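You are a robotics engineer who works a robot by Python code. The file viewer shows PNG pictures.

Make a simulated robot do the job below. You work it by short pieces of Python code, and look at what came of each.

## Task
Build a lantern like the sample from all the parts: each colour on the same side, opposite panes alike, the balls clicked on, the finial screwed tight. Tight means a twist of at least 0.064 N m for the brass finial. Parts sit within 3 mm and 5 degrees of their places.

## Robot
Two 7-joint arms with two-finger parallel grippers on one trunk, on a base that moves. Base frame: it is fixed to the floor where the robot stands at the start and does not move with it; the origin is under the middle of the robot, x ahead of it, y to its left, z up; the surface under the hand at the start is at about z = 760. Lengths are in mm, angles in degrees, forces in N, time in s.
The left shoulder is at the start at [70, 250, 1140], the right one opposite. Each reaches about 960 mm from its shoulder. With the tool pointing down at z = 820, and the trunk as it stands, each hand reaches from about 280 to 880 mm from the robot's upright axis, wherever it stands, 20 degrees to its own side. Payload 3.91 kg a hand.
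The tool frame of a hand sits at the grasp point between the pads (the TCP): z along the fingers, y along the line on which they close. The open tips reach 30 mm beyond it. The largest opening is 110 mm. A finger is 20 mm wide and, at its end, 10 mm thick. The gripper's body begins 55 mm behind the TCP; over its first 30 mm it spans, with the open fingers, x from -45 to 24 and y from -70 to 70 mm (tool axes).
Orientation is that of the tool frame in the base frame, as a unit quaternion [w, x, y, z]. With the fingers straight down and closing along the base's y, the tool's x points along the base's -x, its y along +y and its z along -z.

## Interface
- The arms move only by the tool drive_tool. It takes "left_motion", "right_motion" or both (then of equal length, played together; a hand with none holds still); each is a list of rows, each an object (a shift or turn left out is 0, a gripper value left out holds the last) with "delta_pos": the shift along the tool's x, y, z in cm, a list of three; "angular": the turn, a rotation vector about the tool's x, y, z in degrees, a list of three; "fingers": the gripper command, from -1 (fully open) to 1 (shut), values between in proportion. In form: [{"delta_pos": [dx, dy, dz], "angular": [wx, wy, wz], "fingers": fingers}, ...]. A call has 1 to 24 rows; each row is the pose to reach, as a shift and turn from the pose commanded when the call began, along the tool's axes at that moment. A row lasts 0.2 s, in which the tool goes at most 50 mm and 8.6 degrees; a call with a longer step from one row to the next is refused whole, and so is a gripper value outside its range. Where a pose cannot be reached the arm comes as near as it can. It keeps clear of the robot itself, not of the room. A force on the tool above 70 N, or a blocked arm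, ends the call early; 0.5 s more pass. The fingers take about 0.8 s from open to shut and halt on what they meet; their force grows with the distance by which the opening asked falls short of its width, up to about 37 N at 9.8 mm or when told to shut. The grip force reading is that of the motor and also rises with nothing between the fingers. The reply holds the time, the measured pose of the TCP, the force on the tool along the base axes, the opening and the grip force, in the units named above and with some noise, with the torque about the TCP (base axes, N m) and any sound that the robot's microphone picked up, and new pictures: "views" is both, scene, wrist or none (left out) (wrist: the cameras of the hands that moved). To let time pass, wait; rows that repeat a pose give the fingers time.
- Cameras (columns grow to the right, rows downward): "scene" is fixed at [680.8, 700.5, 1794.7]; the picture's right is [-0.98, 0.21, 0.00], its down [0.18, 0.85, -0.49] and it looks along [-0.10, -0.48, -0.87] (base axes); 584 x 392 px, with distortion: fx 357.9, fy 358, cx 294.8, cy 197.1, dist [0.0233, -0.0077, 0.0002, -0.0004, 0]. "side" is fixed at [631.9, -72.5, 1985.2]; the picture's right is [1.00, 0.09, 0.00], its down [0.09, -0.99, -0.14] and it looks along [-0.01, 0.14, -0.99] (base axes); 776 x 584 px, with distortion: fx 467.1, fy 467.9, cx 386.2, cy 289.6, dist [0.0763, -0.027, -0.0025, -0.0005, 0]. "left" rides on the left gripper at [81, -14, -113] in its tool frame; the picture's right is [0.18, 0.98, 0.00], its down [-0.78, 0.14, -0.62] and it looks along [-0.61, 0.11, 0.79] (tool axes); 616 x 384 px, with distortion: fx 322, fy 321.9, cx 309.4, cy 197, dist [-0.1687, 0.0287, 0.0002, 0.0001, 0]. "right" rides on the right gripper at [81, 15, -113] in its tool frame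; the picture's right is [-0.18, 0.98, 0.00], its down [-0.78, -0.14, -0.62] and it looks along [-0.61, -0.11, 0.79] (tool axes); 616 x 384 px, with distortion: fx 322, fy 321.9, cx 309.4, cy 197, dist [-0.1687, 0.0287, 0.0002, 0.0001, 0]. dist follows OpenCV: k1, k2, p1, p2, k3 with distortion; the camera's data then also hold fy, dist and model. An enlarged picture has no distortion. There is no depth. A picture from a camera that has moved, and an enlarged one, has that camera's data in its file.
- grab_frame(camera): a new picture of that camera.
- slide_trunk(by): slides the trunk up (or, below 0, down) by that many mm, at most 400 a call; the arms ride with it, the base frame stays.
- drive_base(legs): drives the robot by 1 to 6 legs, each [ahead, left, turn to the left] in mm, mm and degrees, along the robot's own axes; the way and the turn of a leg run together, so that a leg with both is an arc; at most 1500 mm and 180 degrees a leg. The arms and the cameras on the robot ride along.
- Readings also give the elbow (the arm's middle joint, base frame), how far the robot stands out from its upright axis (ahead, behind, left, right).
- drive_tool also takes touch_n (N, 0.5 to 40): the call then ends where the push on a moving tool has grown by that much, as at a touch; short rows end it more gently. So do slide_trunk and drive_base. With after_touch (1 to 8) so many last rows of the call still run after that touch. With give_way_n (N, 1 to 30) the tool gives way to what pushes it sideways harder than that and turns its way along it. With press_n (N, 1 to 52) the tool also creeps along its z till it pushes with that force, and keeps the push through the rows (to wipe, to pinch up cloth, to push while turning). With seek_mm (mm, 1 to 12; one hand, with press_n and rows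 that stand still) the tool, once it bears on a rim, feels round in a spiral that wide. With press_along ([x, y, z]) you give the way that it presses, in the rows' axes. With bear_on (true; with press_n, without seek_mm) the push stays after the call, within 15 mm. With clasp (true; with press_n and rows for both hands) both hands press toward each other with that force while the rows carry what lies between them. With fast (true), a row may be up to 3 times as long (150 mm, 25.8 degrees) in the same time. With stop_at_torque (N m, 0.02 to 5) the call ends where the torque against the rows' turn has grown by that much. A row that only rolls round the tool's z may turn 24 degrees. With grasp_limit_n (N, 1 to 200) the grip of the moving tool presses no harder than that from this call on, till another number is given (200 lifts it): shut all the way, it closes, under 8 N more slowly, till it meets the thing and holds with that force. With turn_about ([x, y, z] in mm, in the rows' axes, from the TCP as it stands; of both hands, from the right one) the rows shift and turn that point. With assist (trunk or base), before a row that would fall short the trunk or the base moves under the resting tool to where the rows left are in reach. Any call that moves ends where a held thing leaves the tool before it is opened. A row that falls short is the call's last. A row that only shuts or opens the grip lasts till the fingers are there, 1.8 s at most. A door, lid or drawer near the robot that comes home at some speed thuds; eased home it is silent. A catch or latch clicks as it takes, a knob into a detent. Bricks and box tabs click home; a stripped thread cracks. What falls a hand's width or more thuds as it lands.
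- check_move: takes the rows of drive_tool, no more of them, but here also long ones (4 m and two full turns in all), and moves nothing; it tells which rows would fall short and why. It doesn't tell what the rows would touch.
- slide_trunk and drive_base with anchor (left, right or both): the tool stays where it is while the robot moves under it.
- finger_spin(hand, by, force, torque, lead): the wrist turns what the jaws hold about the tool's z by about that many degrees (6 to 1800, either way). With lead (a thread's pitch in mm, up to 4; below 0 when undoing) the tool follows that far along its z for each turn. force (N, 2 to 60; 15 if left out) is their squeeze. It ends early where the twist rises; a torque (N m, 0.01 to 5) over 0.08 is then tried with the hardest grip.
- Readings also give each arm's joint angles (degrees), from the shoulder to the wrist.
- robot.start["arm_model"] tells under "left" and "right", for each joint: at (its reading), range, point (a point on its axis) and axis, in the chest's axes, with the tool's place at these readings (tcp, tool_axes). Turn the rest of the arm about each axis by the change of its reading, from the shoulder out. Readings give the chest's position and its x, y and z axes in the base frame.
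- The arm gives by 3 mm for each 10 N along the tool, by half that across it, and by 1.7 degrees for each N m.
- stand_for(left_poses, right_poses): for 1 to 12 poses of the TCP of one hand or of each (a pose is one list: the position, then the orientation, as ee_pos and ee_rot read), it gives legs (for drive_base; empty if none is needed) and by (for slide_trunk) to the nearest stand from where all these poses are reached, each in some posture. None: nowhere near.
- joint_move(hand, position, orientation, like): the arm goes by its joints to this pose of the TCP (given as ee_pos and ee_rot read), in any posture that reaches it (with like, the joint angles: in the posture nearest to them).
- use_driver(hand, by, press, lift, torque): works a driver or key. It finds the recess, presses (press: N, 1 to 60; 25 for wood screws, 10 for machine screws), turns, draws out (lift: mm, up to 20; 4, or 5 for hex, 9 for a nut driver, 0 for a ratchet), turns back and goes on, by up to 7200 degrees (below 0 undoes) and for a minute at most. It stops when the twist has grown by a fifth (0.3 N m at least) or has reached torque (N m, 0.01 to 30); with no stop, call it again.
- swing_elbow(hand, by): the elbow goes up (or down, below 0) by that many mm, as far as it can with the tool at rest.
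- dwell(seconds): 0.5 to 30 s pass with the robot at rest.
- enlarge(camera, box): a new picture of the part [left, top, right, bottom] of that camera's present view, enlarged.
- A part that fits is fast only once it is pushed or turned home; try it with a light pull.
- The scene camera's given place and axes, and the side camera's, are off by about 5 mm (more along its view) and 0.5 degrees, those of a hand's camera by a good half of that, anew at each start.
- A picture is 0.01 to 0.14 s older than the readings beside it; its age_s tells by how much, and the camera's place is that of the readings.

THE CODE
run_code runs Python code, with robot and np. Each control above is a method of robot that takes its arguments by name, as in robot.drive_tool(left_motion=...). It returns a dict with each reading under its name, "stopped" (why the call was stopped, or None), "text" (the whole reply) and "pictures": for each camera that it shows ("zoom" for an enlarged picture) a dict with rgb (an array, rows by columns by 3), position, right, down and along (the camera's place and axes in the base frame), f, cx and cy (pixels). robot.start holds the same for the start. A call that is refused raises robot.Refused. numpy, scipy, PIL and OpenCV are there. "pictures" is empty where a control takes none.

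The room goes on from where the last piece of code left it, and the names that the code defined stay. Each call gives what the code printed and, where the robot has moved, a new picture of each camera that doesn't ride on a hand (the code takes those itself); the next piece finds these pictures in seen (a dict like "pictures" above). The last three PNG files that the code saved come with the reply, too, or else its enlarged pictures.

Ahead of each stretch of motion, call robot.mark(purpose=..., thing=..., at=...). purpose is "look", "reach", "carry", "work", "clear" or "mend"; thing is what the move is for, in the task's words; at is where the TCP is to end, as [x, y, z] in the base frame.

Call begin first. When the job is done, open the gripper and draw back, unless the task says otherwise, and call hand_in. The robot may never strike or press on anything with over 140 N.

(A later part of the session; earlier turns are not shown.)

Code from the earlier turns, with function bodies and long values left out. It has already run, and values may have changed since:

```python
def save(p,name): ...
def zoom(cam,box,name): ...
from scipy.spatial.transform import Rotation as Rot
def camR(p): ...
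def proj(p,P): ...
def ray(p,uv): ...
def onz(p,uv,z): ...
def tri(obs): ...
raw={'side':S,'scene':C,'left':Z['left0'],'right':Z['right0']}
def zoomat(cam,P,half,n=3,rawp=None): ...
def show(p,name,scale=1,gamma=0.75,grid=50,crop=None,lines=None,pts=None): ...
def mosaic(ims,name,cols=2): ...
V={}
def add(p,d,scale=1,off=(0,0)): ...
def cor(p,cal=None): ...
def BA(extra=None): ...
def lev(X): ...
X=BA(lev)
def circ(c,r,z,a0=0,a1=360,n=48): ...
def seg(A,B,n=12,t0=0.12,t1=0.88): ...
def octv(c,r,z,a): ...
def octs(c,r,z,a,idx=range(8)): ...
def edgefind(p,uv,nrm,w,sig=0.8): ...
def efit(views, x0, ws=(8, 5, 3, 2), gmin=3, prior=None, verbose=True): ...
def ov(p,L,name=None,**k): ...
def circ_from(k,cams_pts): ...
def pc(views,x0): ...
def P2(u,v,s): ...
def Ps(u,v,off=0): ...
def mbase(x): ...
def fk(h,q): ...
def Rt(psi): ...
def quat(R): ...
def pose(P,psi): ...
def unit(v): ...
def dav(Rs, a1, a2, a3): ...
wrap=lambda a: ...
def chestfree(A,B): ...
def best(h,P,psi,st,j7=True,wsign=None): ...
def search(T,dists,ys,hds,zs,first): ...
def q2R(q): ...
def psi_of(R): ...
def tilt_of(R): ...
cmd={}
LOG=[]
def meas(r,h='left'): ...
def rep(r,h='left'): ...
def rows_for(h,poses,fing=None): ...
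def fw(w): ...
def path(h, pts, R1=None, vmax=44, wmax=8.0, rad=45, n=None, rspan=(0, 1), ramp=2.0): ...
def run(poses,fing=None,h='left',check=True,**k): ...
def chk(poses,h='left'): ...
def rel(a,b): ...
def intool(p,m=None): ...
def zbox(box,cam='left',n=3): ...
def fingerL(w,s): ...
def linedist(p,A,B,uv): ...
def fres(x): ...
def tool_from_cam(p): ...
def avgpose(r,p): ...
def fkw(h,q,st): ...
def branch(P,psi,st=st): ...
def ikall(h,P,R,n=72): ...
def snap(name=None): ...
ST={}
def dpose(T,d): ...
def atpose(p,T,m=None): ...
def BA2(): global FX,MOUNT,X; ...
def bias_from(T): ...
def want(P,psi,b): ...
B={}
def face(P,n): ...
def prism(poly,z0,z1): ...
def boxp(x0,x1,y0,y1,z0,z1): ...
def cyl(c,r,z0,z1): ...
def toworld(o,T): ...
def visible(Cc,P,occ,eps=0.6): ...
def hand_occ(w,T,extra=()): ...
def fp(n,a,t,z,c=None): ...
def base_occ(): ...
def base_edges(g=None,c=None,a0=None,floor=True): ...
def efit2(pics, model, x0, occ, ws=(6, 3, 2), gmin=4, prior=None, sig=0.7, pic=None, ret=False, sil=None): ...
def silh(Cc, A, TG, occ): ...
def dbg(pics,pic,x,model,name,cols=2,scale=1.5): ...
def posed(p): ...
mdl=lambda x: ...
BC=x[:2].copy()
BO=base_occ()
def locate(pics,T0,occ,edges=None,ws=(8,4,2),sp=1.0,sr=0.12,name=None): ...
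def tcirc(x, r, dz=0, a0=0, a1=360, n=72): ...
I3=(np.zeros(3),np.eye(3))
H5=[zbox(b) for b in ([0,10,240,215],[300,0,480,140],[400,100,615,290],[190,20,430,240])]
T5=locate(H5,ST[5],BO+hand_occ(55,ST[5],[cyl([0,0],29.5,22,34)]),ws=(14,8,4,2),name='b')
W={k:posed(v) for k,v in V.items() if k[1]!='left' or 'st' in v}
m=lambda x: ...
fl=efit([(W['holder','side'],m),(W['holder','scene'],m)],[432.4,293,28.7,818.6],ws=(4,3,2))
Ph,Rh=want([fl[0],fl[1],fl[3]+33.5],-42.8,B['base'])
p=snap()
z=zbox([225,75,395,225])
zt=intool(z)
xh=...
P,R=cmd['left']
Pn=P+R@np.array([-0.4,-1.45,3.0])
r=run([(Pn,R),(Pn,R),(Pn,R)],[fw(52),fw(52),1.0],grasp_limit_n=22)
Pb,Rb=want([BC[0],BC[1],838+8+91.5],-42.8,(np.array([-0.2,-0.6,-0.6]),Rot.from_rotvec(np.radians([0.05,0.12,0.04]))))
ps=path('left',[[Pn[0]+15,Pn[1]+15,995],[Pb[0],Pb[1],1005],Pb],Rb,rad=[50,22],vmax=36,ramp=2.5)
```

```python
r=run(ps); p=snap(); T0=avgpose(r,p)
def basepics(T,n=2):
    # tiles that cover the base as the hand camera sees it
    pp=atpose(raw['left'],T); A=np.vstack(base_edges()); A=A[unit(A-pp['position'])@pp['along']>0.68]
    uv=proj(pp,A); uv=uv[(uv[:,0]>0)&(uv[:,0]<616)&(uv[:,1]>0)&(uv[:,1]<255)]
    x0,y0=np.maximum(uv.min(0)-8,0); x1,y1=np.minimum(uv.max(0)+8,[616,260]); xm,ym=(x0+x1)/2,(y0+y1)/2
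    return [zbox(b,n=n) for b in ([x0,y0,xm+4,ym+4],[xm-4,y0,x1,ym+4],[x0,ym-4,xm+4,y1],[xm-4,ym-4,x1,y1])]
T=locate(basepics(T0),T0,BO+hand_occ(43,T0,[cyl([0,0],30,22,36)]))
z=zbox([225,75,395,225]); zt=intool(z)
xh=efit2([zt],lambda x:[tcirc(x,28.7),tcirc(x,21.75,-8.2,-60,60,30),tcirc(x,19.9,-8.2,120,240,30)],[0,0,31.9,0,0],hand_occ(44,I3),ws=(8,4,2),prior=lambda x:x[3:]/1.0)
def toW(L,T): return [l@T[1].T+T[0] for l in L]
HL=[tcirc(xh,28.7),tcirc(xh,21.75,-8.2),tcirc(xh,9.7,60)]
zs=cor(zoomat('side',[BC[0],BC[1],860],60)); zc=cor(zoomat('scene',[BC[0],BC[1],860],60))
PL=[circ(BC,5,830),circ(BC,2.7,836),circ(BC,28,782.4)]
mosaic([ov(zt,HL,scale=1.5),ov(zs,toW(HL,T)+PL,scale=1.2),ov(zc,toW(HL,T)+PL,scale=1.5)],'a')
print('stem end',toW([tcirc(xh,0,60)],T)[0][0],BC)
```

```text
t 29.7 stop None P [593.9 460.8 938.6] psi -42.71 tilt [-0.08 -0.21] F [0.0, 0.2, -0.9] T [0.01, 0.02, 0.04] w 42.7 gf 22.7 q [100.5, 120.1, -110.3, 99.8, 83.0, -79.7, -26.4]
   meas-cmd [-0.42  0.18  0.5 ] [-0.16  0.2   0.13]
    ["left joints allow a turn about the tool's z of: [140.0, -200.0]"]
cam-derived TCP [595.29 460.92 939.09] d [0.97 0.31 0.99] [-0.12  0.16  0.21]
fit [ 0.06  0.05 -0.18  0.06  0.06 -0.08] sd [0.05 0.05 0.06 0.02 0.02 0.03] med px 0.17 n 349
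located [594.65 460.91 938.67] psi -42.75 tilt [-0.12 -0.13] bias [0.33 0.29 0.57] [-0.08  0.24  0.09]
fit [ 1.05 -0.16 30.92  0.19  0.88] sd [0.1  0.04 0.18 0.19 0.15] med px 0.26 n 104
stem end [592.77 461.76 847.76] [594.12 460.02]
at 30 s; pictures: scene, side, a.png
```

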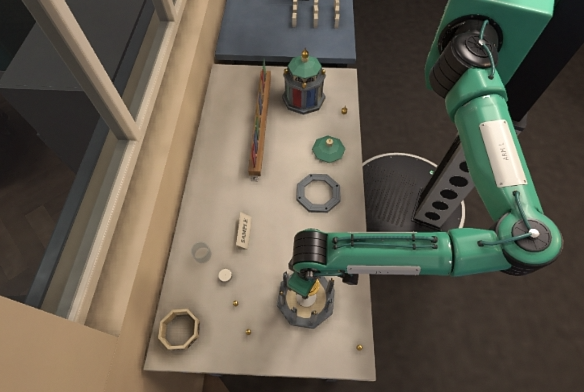

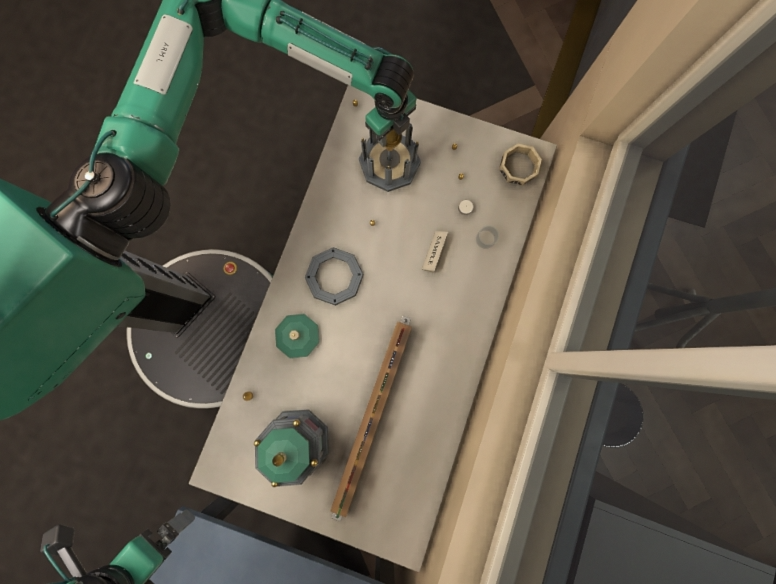

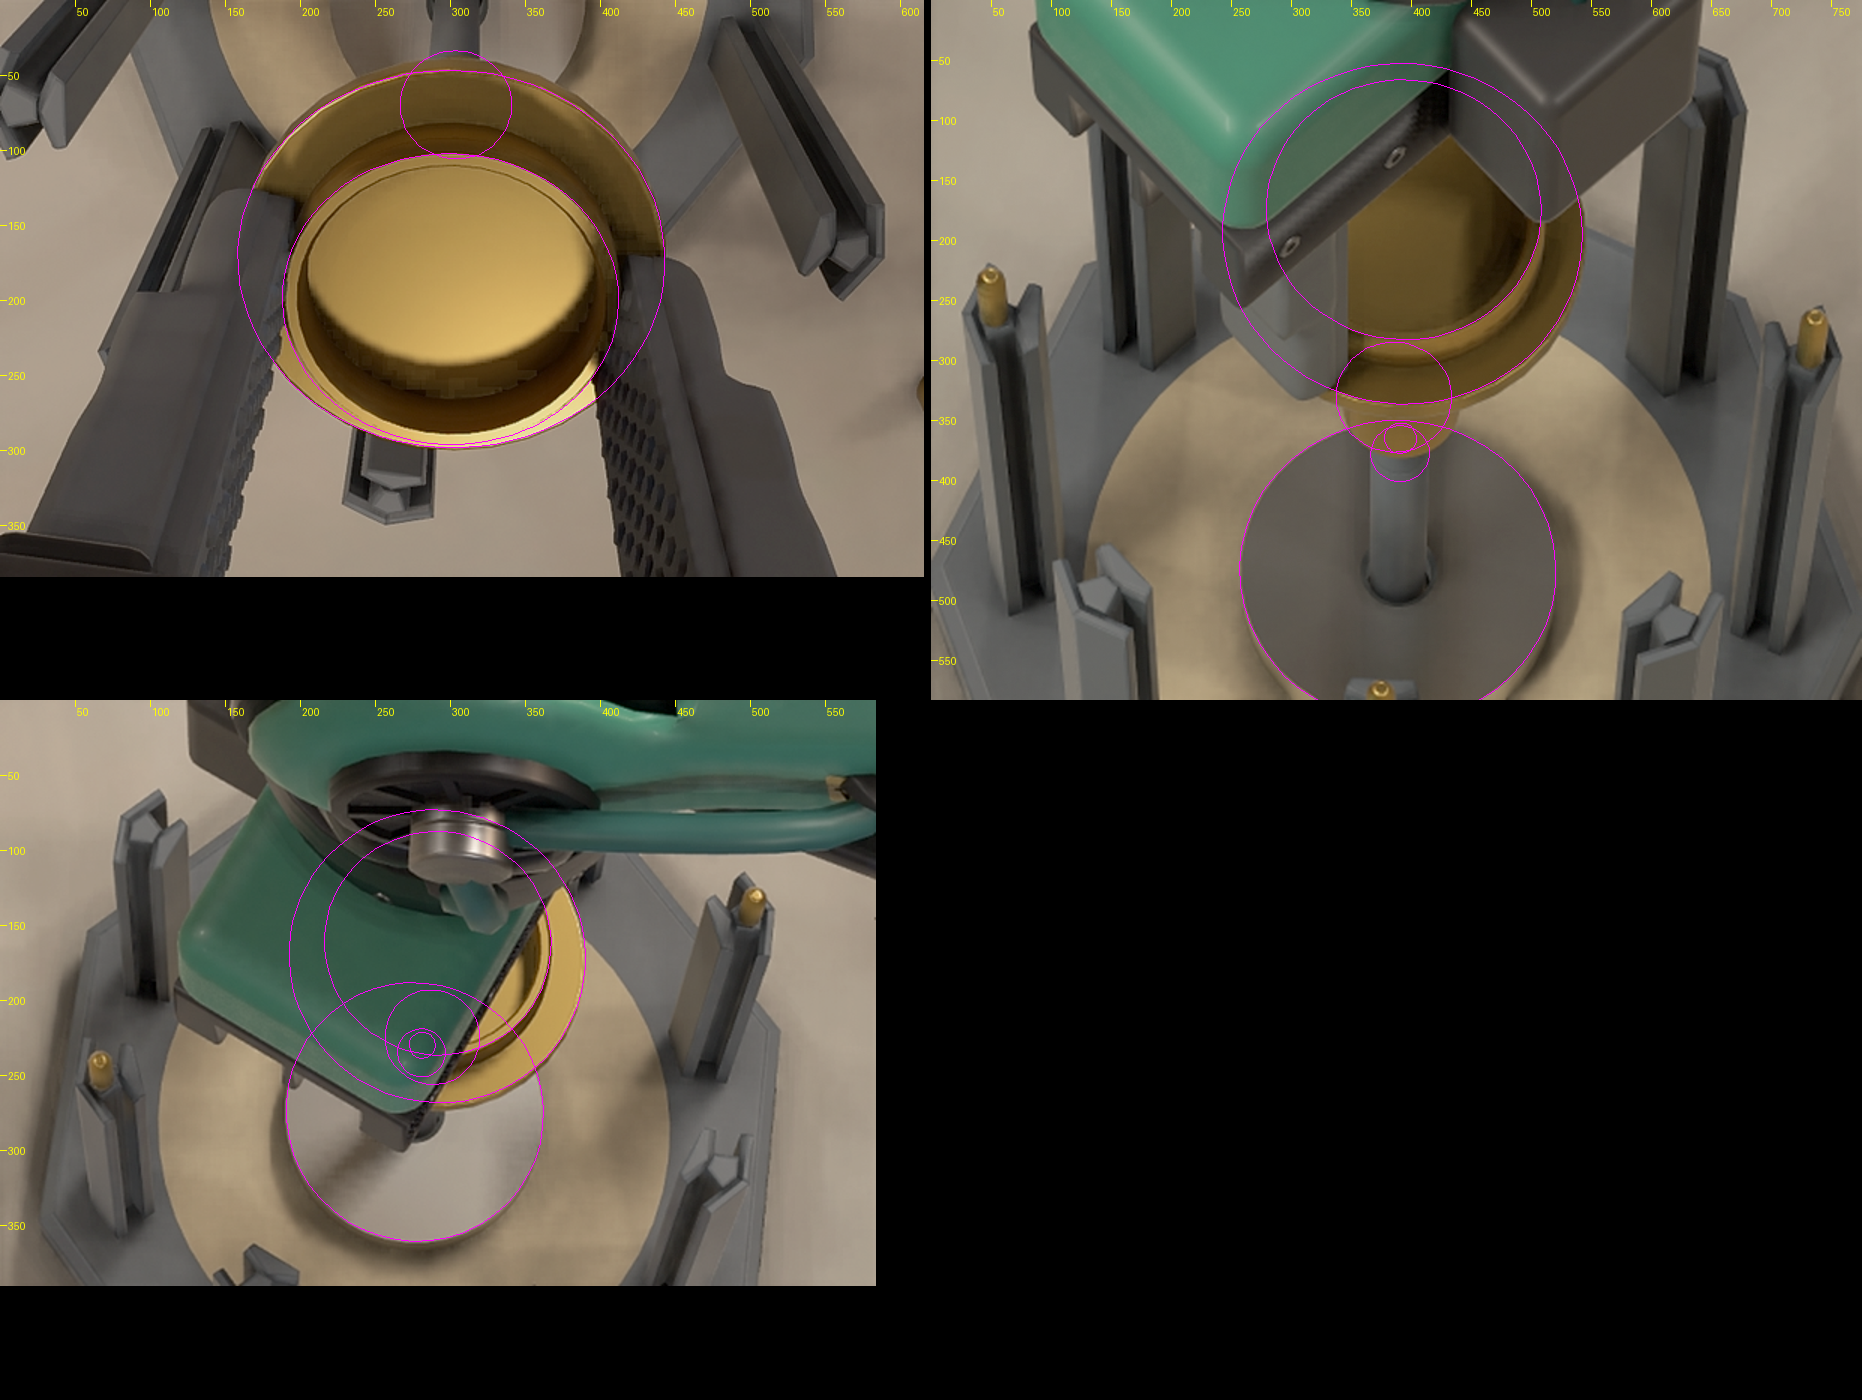

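```python
P,R=cmd['left']; P1=P+[0.0,-1.0,-5]; Pe=np.r_[P1[:2],872.0]
ps=[(P1,R)]+[(P1+(Pe-P1)*k/13,R) for k in range(1,14)]
r=run(ps,touch_n=6); p=snap(); T0=avgpose(r,p)
T=locate(basepics(T0),T0,BO+hand_occ(43,T0,[cyl([0,0],30,22,36)]))
z=zbox([225,75,395,225]); zt=intool(z)
xh=efit2([zt],lambda x:[tcirc(x,28.7),tcirc(x,21.75,-8.2,-60,60,30),tcirc(x,19.9,-8.2,120,240,30)],[0,0,31.4,0,0],hand_occ(44,I3),ws=(8,4,2),prior=lambda x:x[3:]/0.3)
print('flange',toW([tcirc(xh,0)],T)[0][0]); show(p,'a',scale=2)
```

```text
t 33.3 stop stopped in row 14 (left hand): the force on the tool changed by as much as was asked; the commanded pose now lies on the row's line, as far along as the tool got P [593.9 459.8 874.7] psi -42.71 tilt [ 0.02 -0.26] F [0.3, 2.8, -1.0] T [0.1, 0.01, -0.01] w 42.7 gf 22.0 q [101.2, 117.5, -120.6, 96.8, 82.1, -70.1, -25.7]
   meas-cmd [0. 0. 0.] [-0.21  0.1   0.13]
    ["left joints allow a turn about the tool's z of: [140.0, -200.0]", "stopped in row 14 (left hand): the force on the tool changed by as much as was asked; the commanded pose now lies on the row's line, as far along as the tool got"]
cam-derived TCP [594.83 458.84 872.97] d [ 0.93 -0.96 -1.73] [-0.01  0.18  0.2 ]
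fit [ 0.22 -0.33  0.26  0.09  0.09 -0.06] sd [0.02 0.02 0.05 0.02 0.02 0.02] med px 0.18 n 332
located [594.59 458.99 874.1 ] psi -42.73 tilt [-0.11 -0.07] bias [ 0.69 -0.81 -0.6 ] [-0.01  0.23  0.11]
fit [ 0.88 -0.06 31.17 -0.1   0.85] sd [0.1  0.04 0.17 0.16 0.13] med px 0.24 n 107
flange [593.84 459.51 842.93]
at 33 s; pictures: scene, side, a.png
```

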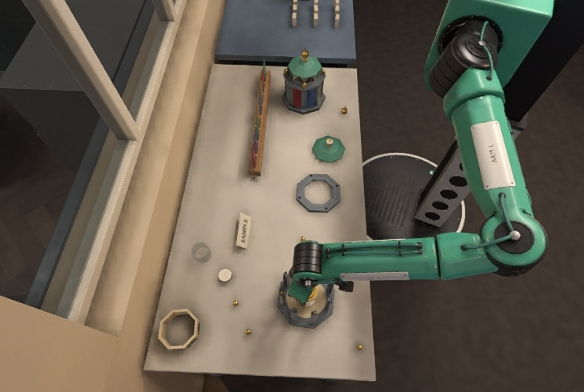

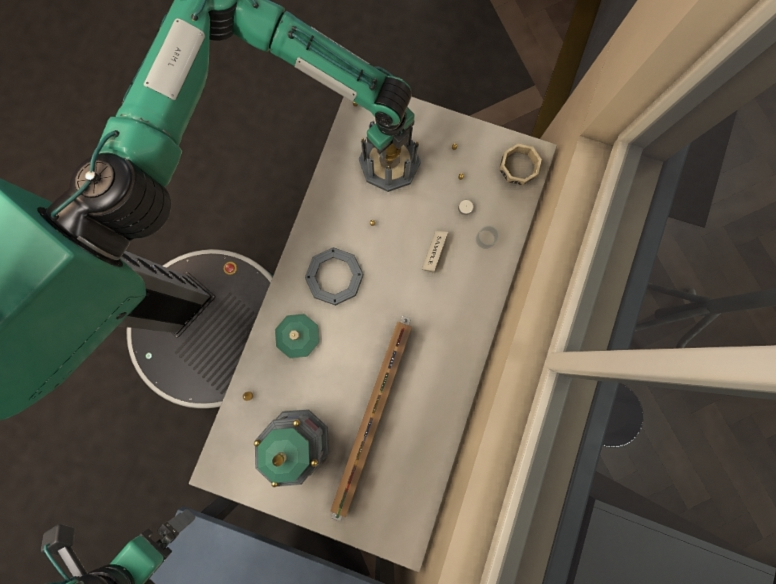

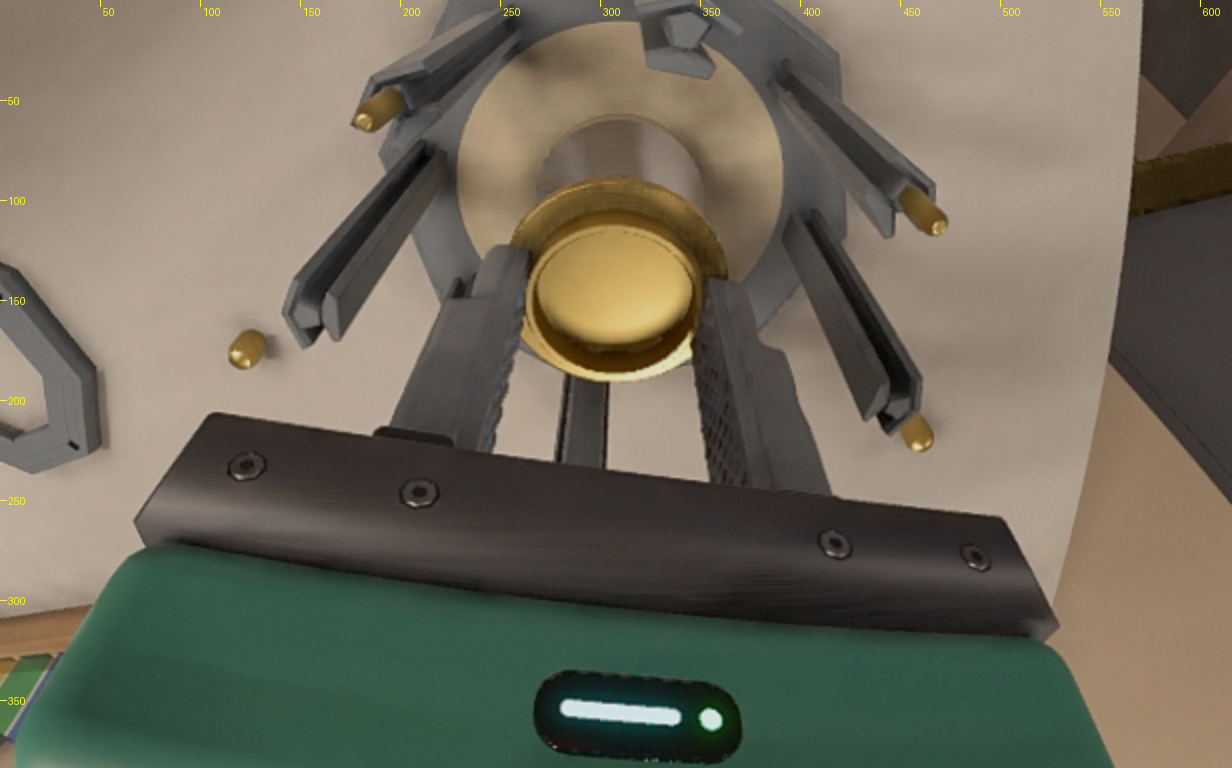

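```python
import re
cmd['left']=(np.r_[P1[:2],874.3],R)
def run(poses,fing=None,h='left',**k):
    rows=rows_for(h,poses,fing); start=cmd[h]
    r=robot.drive_tool(**{h+'_motion':rows},**k)
    if r['stopped'] is None: cmd[h]=(np.array(poses[-1][0],float),poses[-1][1])
    else:
        m=re.search(r'row (\d+)',r['stopped']); i=int(m.group(1))-1 if m else len(poses)-1
        a=(poses[i-1] if i else start)[0]; b=poses[i][0]; d=b-a
        cmd[h]=(a+d*((meas(r,h)[0]-a)@d)/(d@d) if d@d>1e-6 else np.array(b,float),poses[i][1])
    rep(r,h); return r
def rep(r,h='left'):
    LOG.append(r); P,R=meas(r,h)
    print('t',r['t'],'P',P,'psi %.2f'%psi_of(R),'tilt',tilt_of(R),'F',r[h+'_force'],'T',r[h+'_wrist_torque'],'w',r[h+'_grip_width'],'gf',r[h+'_gripper_force'],'q',np.round(r[h+'_joint angles']).astype(int).tolist(),'d',P-cmd[h][0] if h in cmd else '')
    known=set(robot.start.keys())
    ex=[l for l in r['text'].split('\n') if l.split(':')[0] not in known and 'joints allow' not in l and not l.startswith('right_')]
    if ex: print('   ',ex)
B0=(np.array([-0.2,-0.5,-0.3]),Rot.from_rotvec(np.radians([0.0,0.2,0.08])))
robot.mark(purpose='clear',thing='candle holder',at=[594,460,930])
r=run([cmd['left']],[fw(51)])
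robot.mark(purpose='reach',thing='candle',at=[809.6,348.9,797.5])
P,R=cmd['left']; Pc,Rc=want([809.6,348.9,800],-42.8,B0)
ps=path('left',[[P[0],P[1],950],[Pc[0],Pc[1],915],Pc],Rc,rad=[25,60],vmax=42,ramp=2.5); t=chk(ps)
print(np.array([q[0] for q in ps])[:7])
if 'every row' in t:
    r=run(ps); p=snap()
    z=zbox([235,85,385,215]); zt=intool(z)
    xc=efit2([zt],lambda x:[tcirc(x,18.76),tcirc(x,18.76,14.4,-50,50,30)],[0,0,27.3,0,0],hand_occ(52,I3),ws=(12,6,3,2),prior=lambda x:x[3:]/0.1)
    ov(zt,[tcirc(xc,18.76),tcirc(xc,18.76,14.4,-80,80)],'a',scale=2)
```

```text
t 34.5 P [593.4 459.8 874.4] psi -42.67 tilt [ 0.07 -0.15] F [0.2, -0.1, -0.6] T [0.0, 0.0, -0.01] w 50.9 gf 0.0 q [101, 118, -121, 97, 82, -70, -26] d [-0.92  0.18  0.1 ]
    ['left_mean force: [0.08, 0.34, 0.03]']
12 rows: every row is in reach
[[594.32 459.62 882.61]
 [594.32 459.62 907.52]
 [605.21 454.05 943.69]
 [641.82 435.32 942.29]
 [678.41 416.6  936.34]
 [715.   397.89 930.4 ]
 [751.6  379.17 924.45]]
t 37.4 P [810.7 348.6 799.7] psi -42.67 tilt [ 0.07 -0.15] F [0.7, -1.1, 0.7] T [0.01, 0.02, 0.02] w 50.9 gf 0.1 q [78, 73, -120, 55, 114, -55, -32] d [ 0.9 -0.8 -0.6]
cam-derived TCP [811.4  349.49 798.31] d [ 1.6   0.09 -1.99] [-0.04  0.3   0.17]
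fit [ 0.23 -0.77 26.87 -0.07  0.06] sd [0.08 0.03 0.16 0.1  0.09] med px 0.5 n 91
at 37 s; pictures: scene, side, a.png
```

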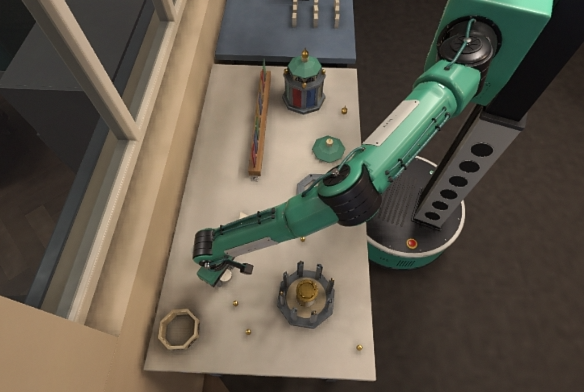

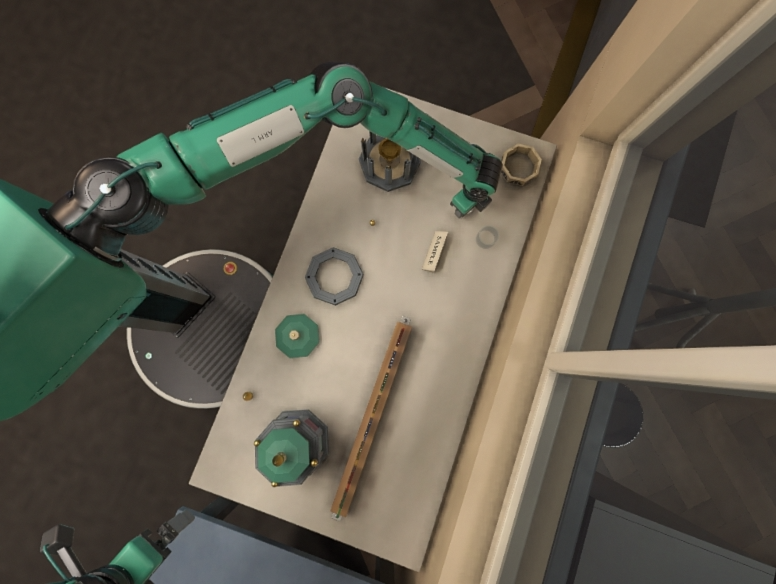

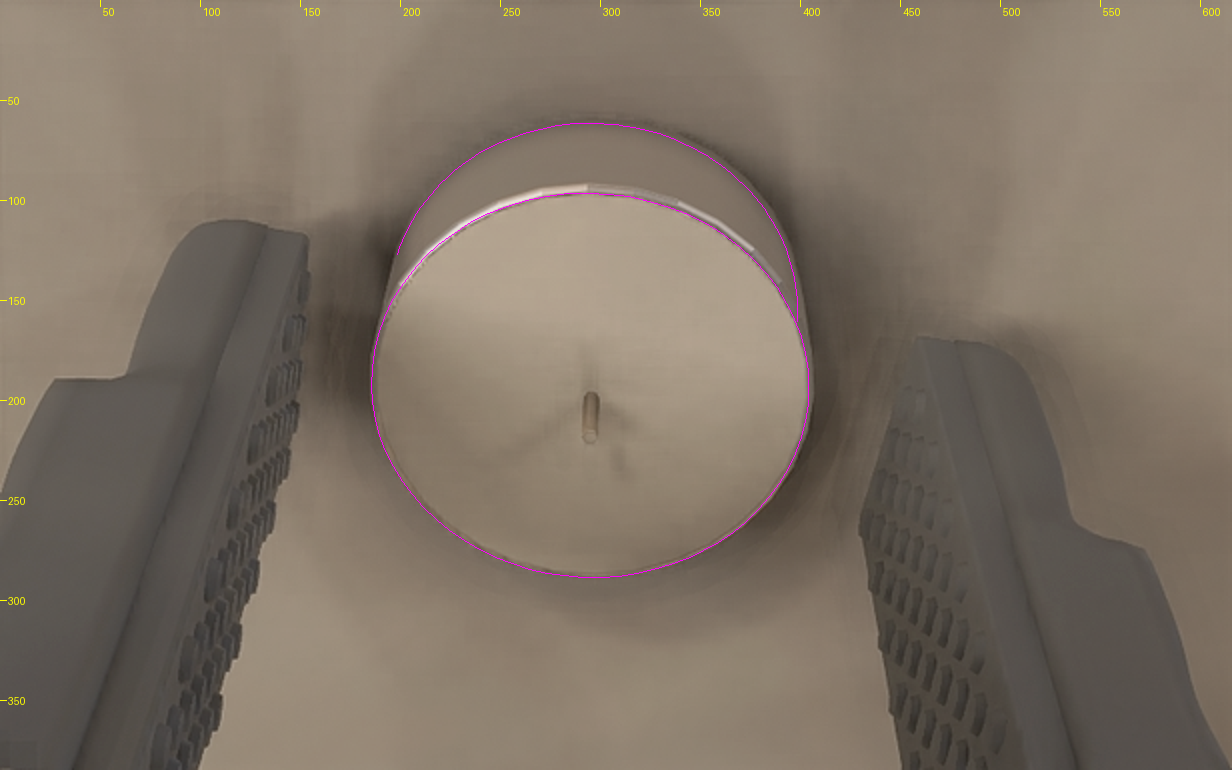

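```python
P,R=cmd['left']; Pn=P+R@np.array([0.0,-0.75,3.0])
r=run([(Pn,R),(Pn,R)],[fw(45),1.0],grasp_limit_n=14)
assert 35<r['left_grip_width']<40
robot.mark(purpose='carry',thing='candle into the holder',at=[594.1,460.1,882])
Pb,Rb=want([BC[0],BC[1],896],-42.8,B0)
ps=path('left',[[Pn[0]-10,Pn[1]+5,930],[Pb[0],Pb[1],965],Pb],Rb,rad=[70,25],vmax=40,ramp=2.5); t=chk(ps)
print(np.array([q[0] for q in ps]))
if 'every row' in t:
    r=run(ps); p=snap(); T0=avgpose(r,p)
    T=locate(basepics(T0),T0,BO+hand_occ(38,T0,[cyl([0,0],20,22,41)])+[cyl(BC,30,838,844),cyl(BC,23,838,852)])
    z=zbox([235,75,385,215],n=5); zt=intool(z)
    xc=efit2([zt],lambda x:[tcirc(x,18.76),tcirc(x,19,15,-50,50,30)],[0,0,24.3,0,0],hand_occ(39,I3),ws=(8,4,2),prior=lambda x:x[3:]/0.5)
    zw=atpose(z,T); oc=hand_occ(38,T,[cyl([0,0],19.8,22,40)])
    xf=efit2([zw],lambda x:[circ(x,28.7,842.7,n=120),circ(x,21.75,850.9,n=90),circ(x,19.9,850.9,n=90)],BC,oc,ws=(6,3,2))
    CL=toW([tcirc(xc,18.76),tcirc(xc,19,15)],T); print('candle bottom',CL[1][:-1].mean(0))
    ov(zw,CL+[circ(xf,28.7,842.7),circ(xf,21.75,850.9),circ(xf,19.9,850.9)],'a',scale=2); show(zw,'b',scale=2)
```

```text
t 39.4 P [810.4 348.4 796.2] psi -42.56 tilt [ 0.11 -0.04] F [0.1, -0.4, -0.4] T [0.02, -0.01, -0.03] w 36.6 gf 10.8 q [77, 73, -119, 55, 113, -54, -32] d [ 1.1  -0.45 -1.1 ]
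13 rows: every row is in reach
[[808.74 349.13 804.79]
 [807.04 349.98 827.27]
 [804.06 351.47 864.71]
 [792.22 357.59 899.44]
 [767.42 370.46 924.15]
 [736.7  386.43 938.54]
 [704.09 403.39 946.26]
 [671.12 420.55 951.89]
 [638.15 437.71 957.52]
 [605.29 454.81 959.88]
 [594.32 460.52 926.37]
 [594.32 460.52 903.82]
 [594.32 460.52 896.3 ]]
t 42.5 P [594.  461.8 895.5] psi -42.56 tilt [0.04 0.11] F [-0.3, 0.0, 0.1] T [-0.02, 0.0, 0.0] w 36.6 gf 10.3 q [101, 118, -118, 98, 82, -73, -26] d [-0.32  1.28 -0.8 ]
cam-derived TCP [592.52 461.62 892.72] d [-1.8   1.1  -3.58] [0.22 0.3  0.19]
fit [-0.27  0.06  0.55 -0.01  0.08 -0.08] sd [0.02 0.03 0.06 0.02 0.02 0.02] med px 0.15 n 380
located [592.99 461.77 894.66] psi -42.71 tilt [-0.11  0.15] bias [-1.33  1.26 -1.64] [0.15 0.31 0.17]
fit [-0.38  0.09 23.8  -0.2  -1.85] sd [0.07 0.04 0.16 0.24 0.15] med px 0.31 n 92
fit [593.88 459.58] sd [0.03 0.03] med px 0.6 n 91
candle bottom [593.65 461.4  855.87]
at 42 s; pictures: scene, side, a.png, b.png
```

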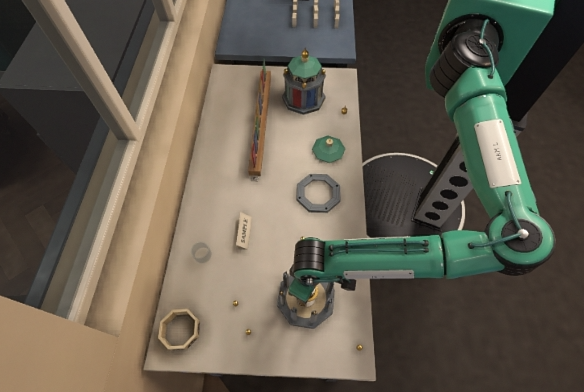

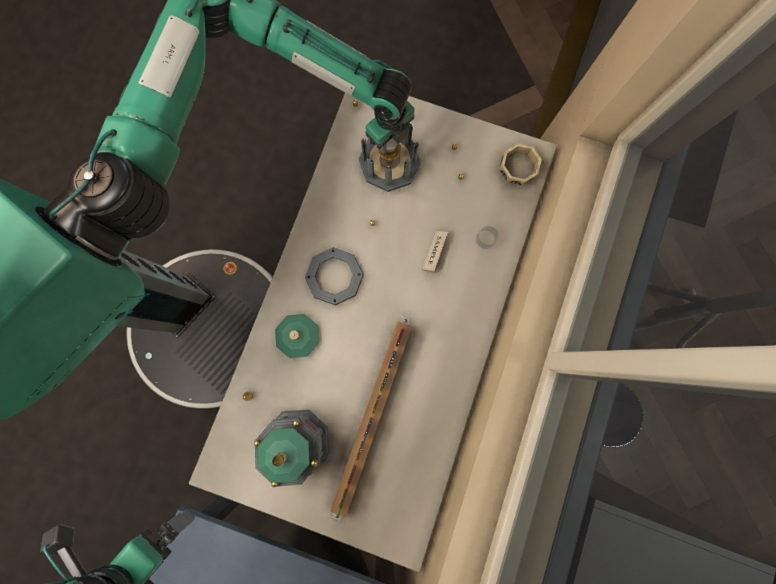

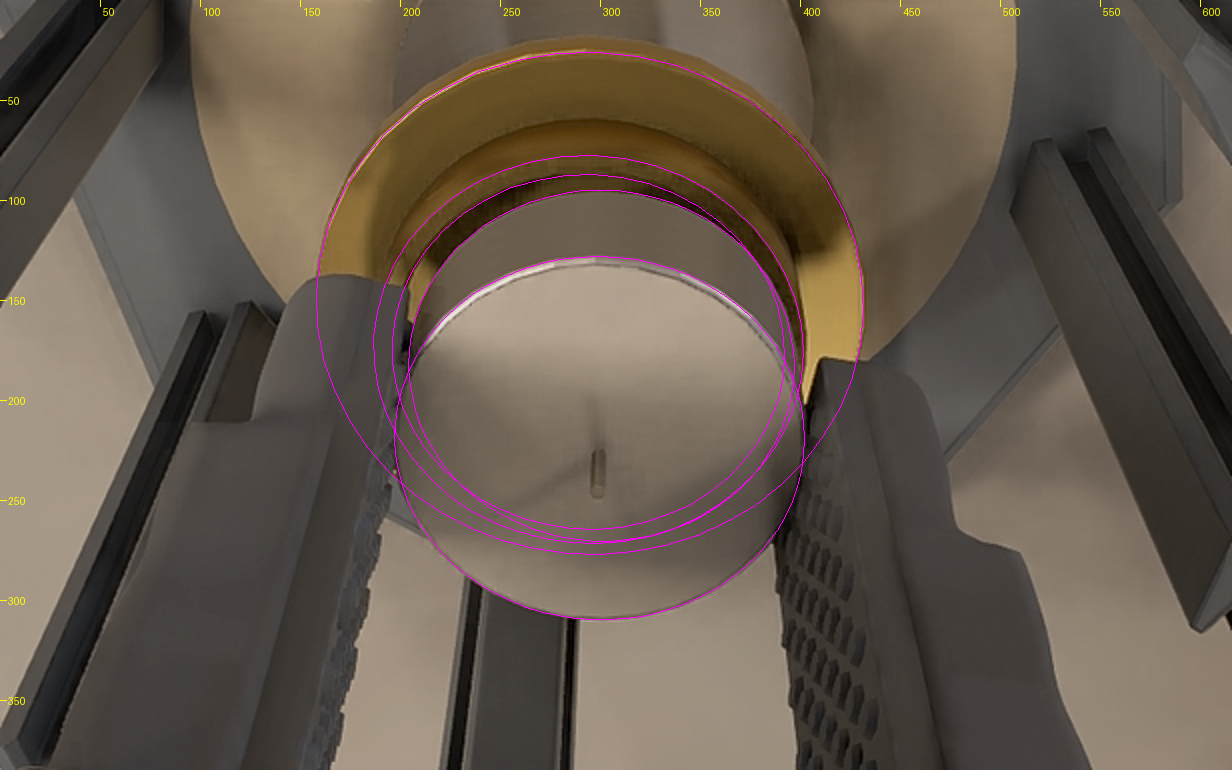

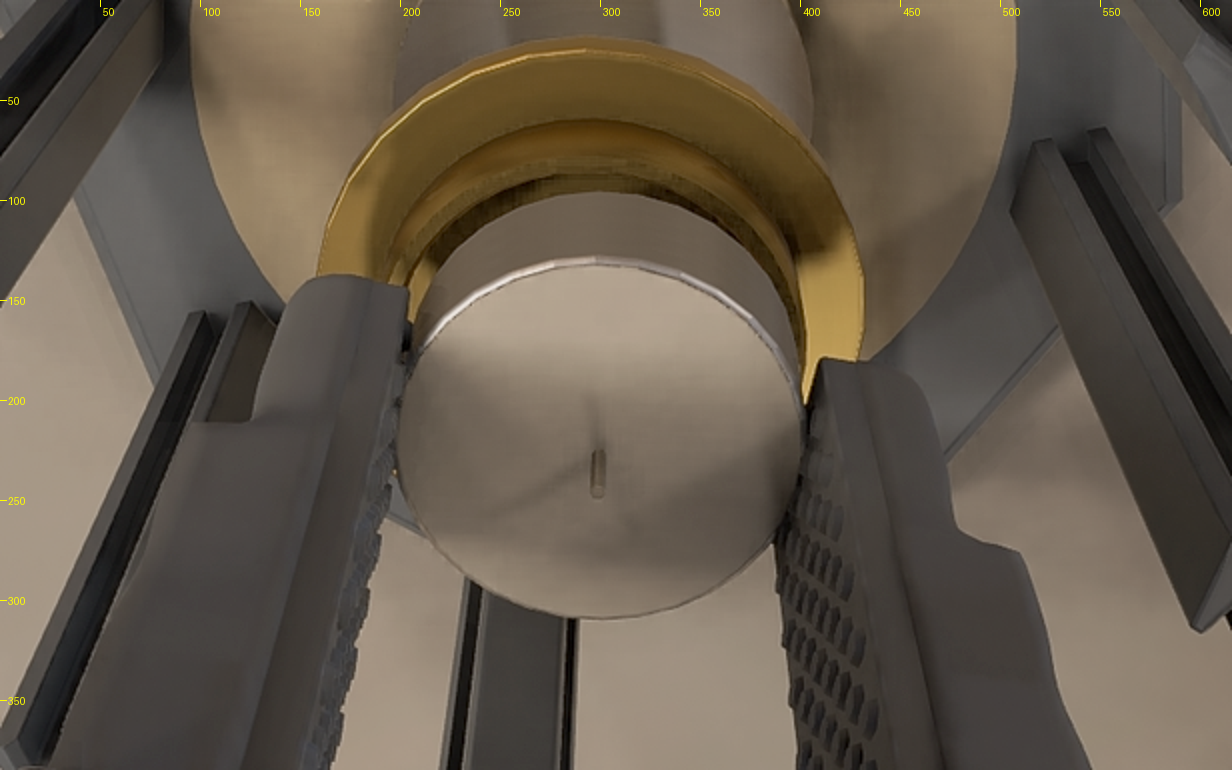

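```python
P,R=cmd['left']; P1=P+[0.2,-1.6,-3]
r=run([((P+P1)/2,R),(P1,R)]); p=snap(); T0=avgpose(r,p)
T=locate(basepics(T0),T0,BO+hand_occ(38,T0,[cyl([0,0],20,22,41)])+[cyl(BC,30,838,844),cyl(BC,23,838,852)])
CL=toW([tcirc(xc,18.76),tcirc(xc,19,15)],T); print('candle bottom',CL[1][:-1].mean(0))
z=zbox([235,75,385,215],n=5); show(z,'b',scale=2)
```

```text
t 43.5 P [595.9 459.1 892.5] psi -42.71 tilt [ 0.21 -0.08] F [0.0, -0.2, 0.2] T [0.03, 0.03, -0.01] w 36.6 gf 11.1 q [101, 118, -118, 98, 82, -72, -26] d [ 1.38  0.18 -0.8 ]
cam-derived TCP [594.3  459.63 890.7 ] d [-0.23  0.72 -2.6 ] [-0.05  0.07  0.23]
fit [-0.86  0.66  0.95  0.07  0.1  -0.1 ] sd [0.02 0.03 0.06 0.02 0.02 0.02] med px 0.18 n 370
located [594.23 460.03 892.55] psi -42.78 tilt [0.07 0.  ] bias [-0.29  1.11 -0.75] [0.   0.13 0.1 ]
candle bottom [595.01 459.55 853.76]
at 44 s; pictures: scene, side, b.png
```

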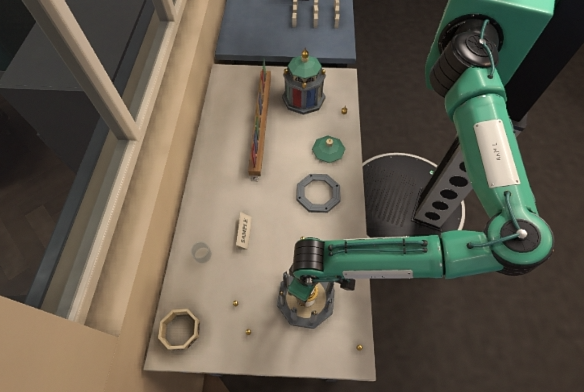

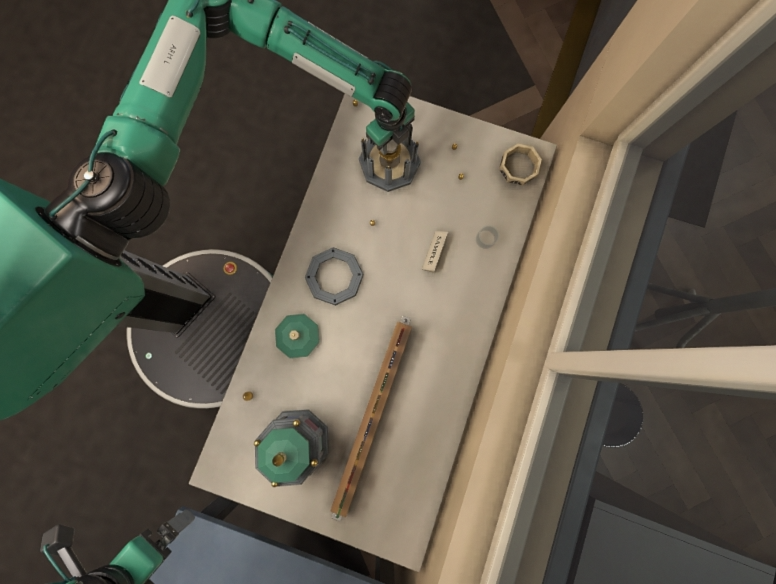

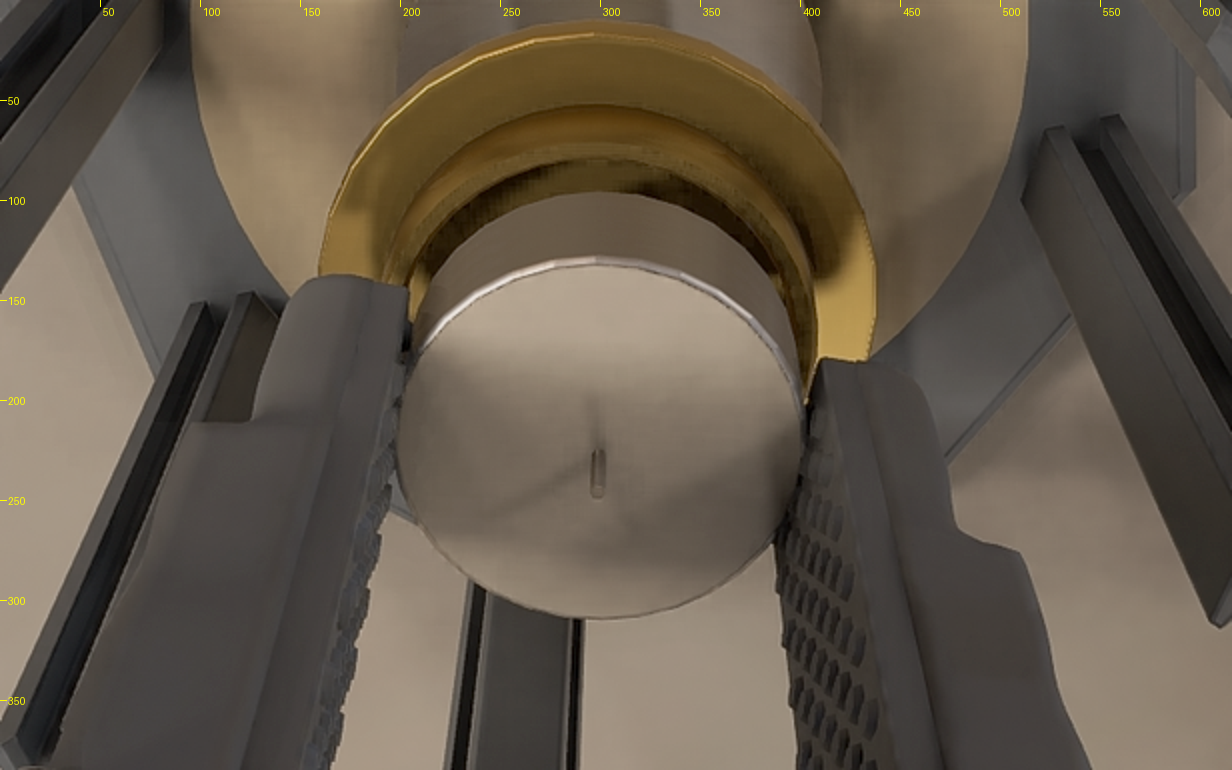

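```python
P,R=cmd['left']; P1=P+[-0.8,-0.1,-1.5]
ps=[(P1,R)]+[(P1+[0,0,-2.6*k],R) for k in range(1,5)]
r=run(ps,touch_n=3); p=snap(); T0=avgpose(r,p)
T=locate(basepics(T0),T0,BO+hand_occ(38,T0,[cyl([0,0],20,22,41)])+[cyl(BC,30,838,844),cyl(BC,23,838,852)])
z=zbox([235,75,385,215],n=5); zt=intool(z)
xc=efit2([zt],lambda x:[tcirc(x,18.76)],[0,0,24,0,0],hand_occ(39,I3),ws=(8,4,2),prior=lambda x:x[3:]/0.5)
print('candle top',toW([tcirc(xc,0)],T)[0][0]); show(z,'b',scale=2)
```

```text
t 45.3 P [595.1 458.4 882.9] psi -42.82 tilt [-0.19 -0.17] F [-0.5, -1.1, -0.5] T [-0.04, 0.06, -0.03] w 36.6 gf 11.0 q [100, 118, -120, 97, 82, -70, -26] d [ 1.38 -0.42  0.  ]
    ["stopped in row 5 (left hand): the force on the tool changed by as much as was asked; the commanded pose now lies on the row's line, as far along as the tool got"]
cam-derived TCP [595.03 459.21 881.28] d [ 1.31  0.39 -1.62] [-0.13  0.38  0.17]
fit [-0.95  0.51 -0.28  0.09  0.07 -0.04] sd [0.02 0.02 0.06 0.02 0.02 0.02] med px 0.18 n 364
located [594.11 459.32 881.81] psi -42.81 tilt [-0.26 -0.06] bias [ 0.39  0.5  -1.09] [-0.06  0.46  0.07]
fit [ 0.48 -0.06 22.28 -0.02 -0.49] sd [0.15 0.04 0.27 0.24 0.29] med px 0.26 n 63
candle top [593.62 459.58 859.53]
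at 45 s; pictures: scene, side, b.png
```

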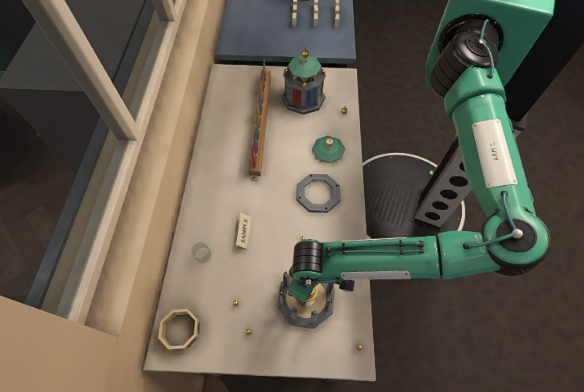

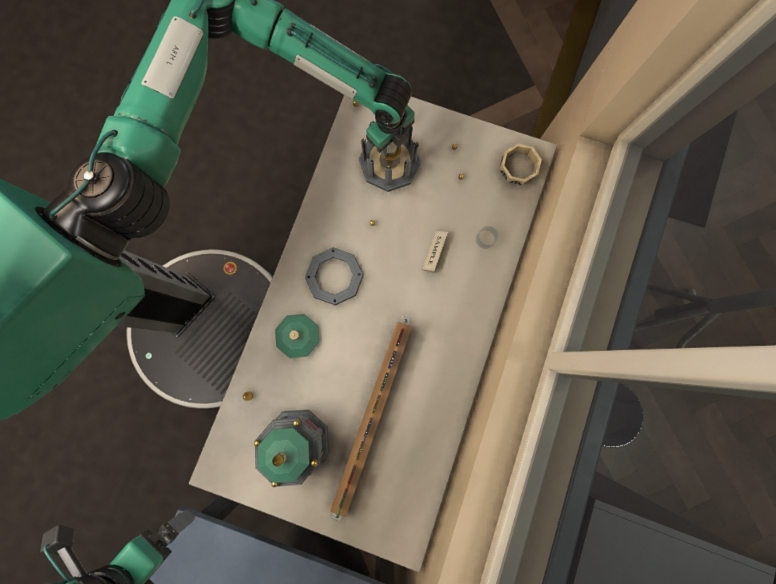

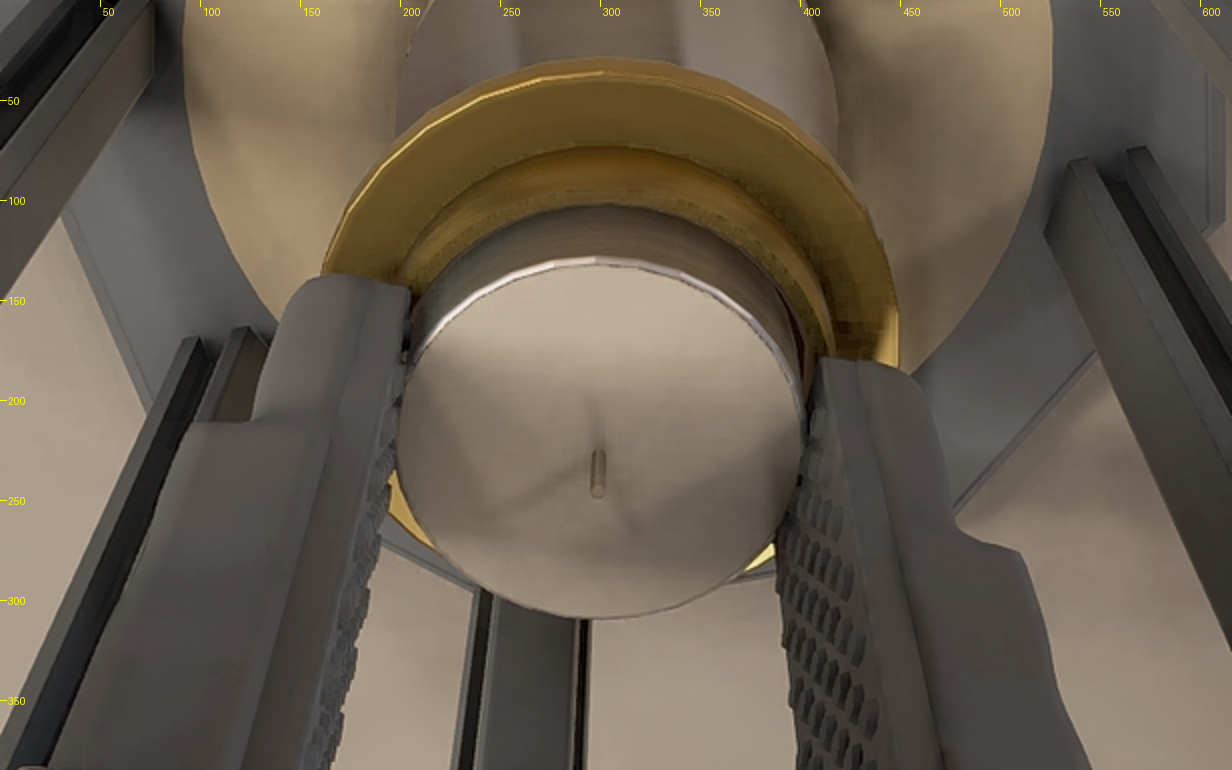

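```python
gs,gc=W['glass','side'],W['glass','scene']
gt=pc([(gs,[(1045-776,258),(1183-776,130),(1322-776,270),(1185-776,403)]),(gc,[(751-584,200),(855-584,101),(941-584,180),(838-584,279)])],[872,265,26,800]);print('glass top outer',gt)
gb=pc([(gs,[(1001-776,318),(1140-776,456),(1040-776,418)]),(gc,[(971-584,232),(868-584,330),(940-584,298)])],[872,265,26,760]);print(gb)
robot.mark(purpose='clear',thing='candle',at=[594,460,930])
r=run([cmd['left']],[fw(45)])
robot.mark(purpose='reach',thing='glass chimney',at=[float(gt[0]),float(gt[1]),808])
B1=(np.array([0.8,-0.4,-0.8]),Rot.from_rotvec(np.radians([-0.05,0.25,0.15])))
P,R=cmd['left']; Pc,Rc=want([gt[0],gt[1],809],-42.8,B1)
ps=path('left',[[P[0],P[1],950],[Pc[0],Pc[1],925],Pc],Rc,rad=[25,50],vmax=42,ramp=2.5); t=chk(ps)
print(np.array([q[0] for q in ps]))
if 'every row' in t:
    r=run(ps,[fw(45)]*3+[fw(68)]*(len(ps)-3)); p=snap()
    z=zbox([215,65,405,235],n=6); zt=intool(z)
    gm=lambda x:[tcirc(x,26),tcirc(x,23.3),tcirc(x,26,42,-60,60,30)]
    xg=efit2([zt],gm,[0,0,9,0,0],hand_occ(68,I3),ws=(12,6,3,2),gmin=1.5,prior=lambda x:x[3:]/0.1)
    mosaic([ov(zt,gm(xg),scale=1.5),show(zt,None,scale=1.5)],'a')
```

```text
glass top outer [869.57 268.48  26.   800.19]
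[869.8  268.01  26.17 758.18]
t 45.8 P [594.9 457.9 882.5] psi -42.71 tilt [ 0.21 -0.08] F [0.0, -0.9, -0.3] T [-0.03, 0.01, 0.01] w 44.4 gf 0.1 q [100, 118, -120, 97, 82, -70, -26] d [ 1.18 -0.92 -0.4 ]
    ['left_mean force: [-0.12, -0.02, 0.69]']
14 rows: every row is in reach
[[593.72 458.82 891.25]
 [593.72 458.82 916.3 ]
 [610.48 447.24 946.76]
 [644.74 423.59 945.36]
 [678.99 399.93 942.25]
 [713.25 376.28 939.14]
 [747.51 352.62 936.02]
 [781.76 328.96 932.91]
 [816.02 305.31 929.79]
 [848.82 282.66 919.89]
 [865.89 270.87 884.69]
 [868.77 268.88 843.2 ]
 [868.77 268.88 818.15]
 [868.77 268.88 809.8 ]]
t 49.2 P [871.7 268.7 810.8] psi -42.82 tilt [0.04 0.11] F [0.1, 0.3, 0.6] T [-0.01, 0.02, 0.02] w 67.5 gf 0.0 q [76, 60, -117, 41, 117, -60, -32] d [ 2.93 -0.18  1.  ]
cam-derived TCP [870.18 268.85 808.24] d [ 1.41 -0.03 -1.56] [0.12 0.19 0.19]
fit [ 0.59 -0.9   8.96  0.04 -0.19] sd [0.04 0.03 0.08 0.07 0.05] med px 0.17 n 135
at 49 s; pictures: scene, side, a.png
```

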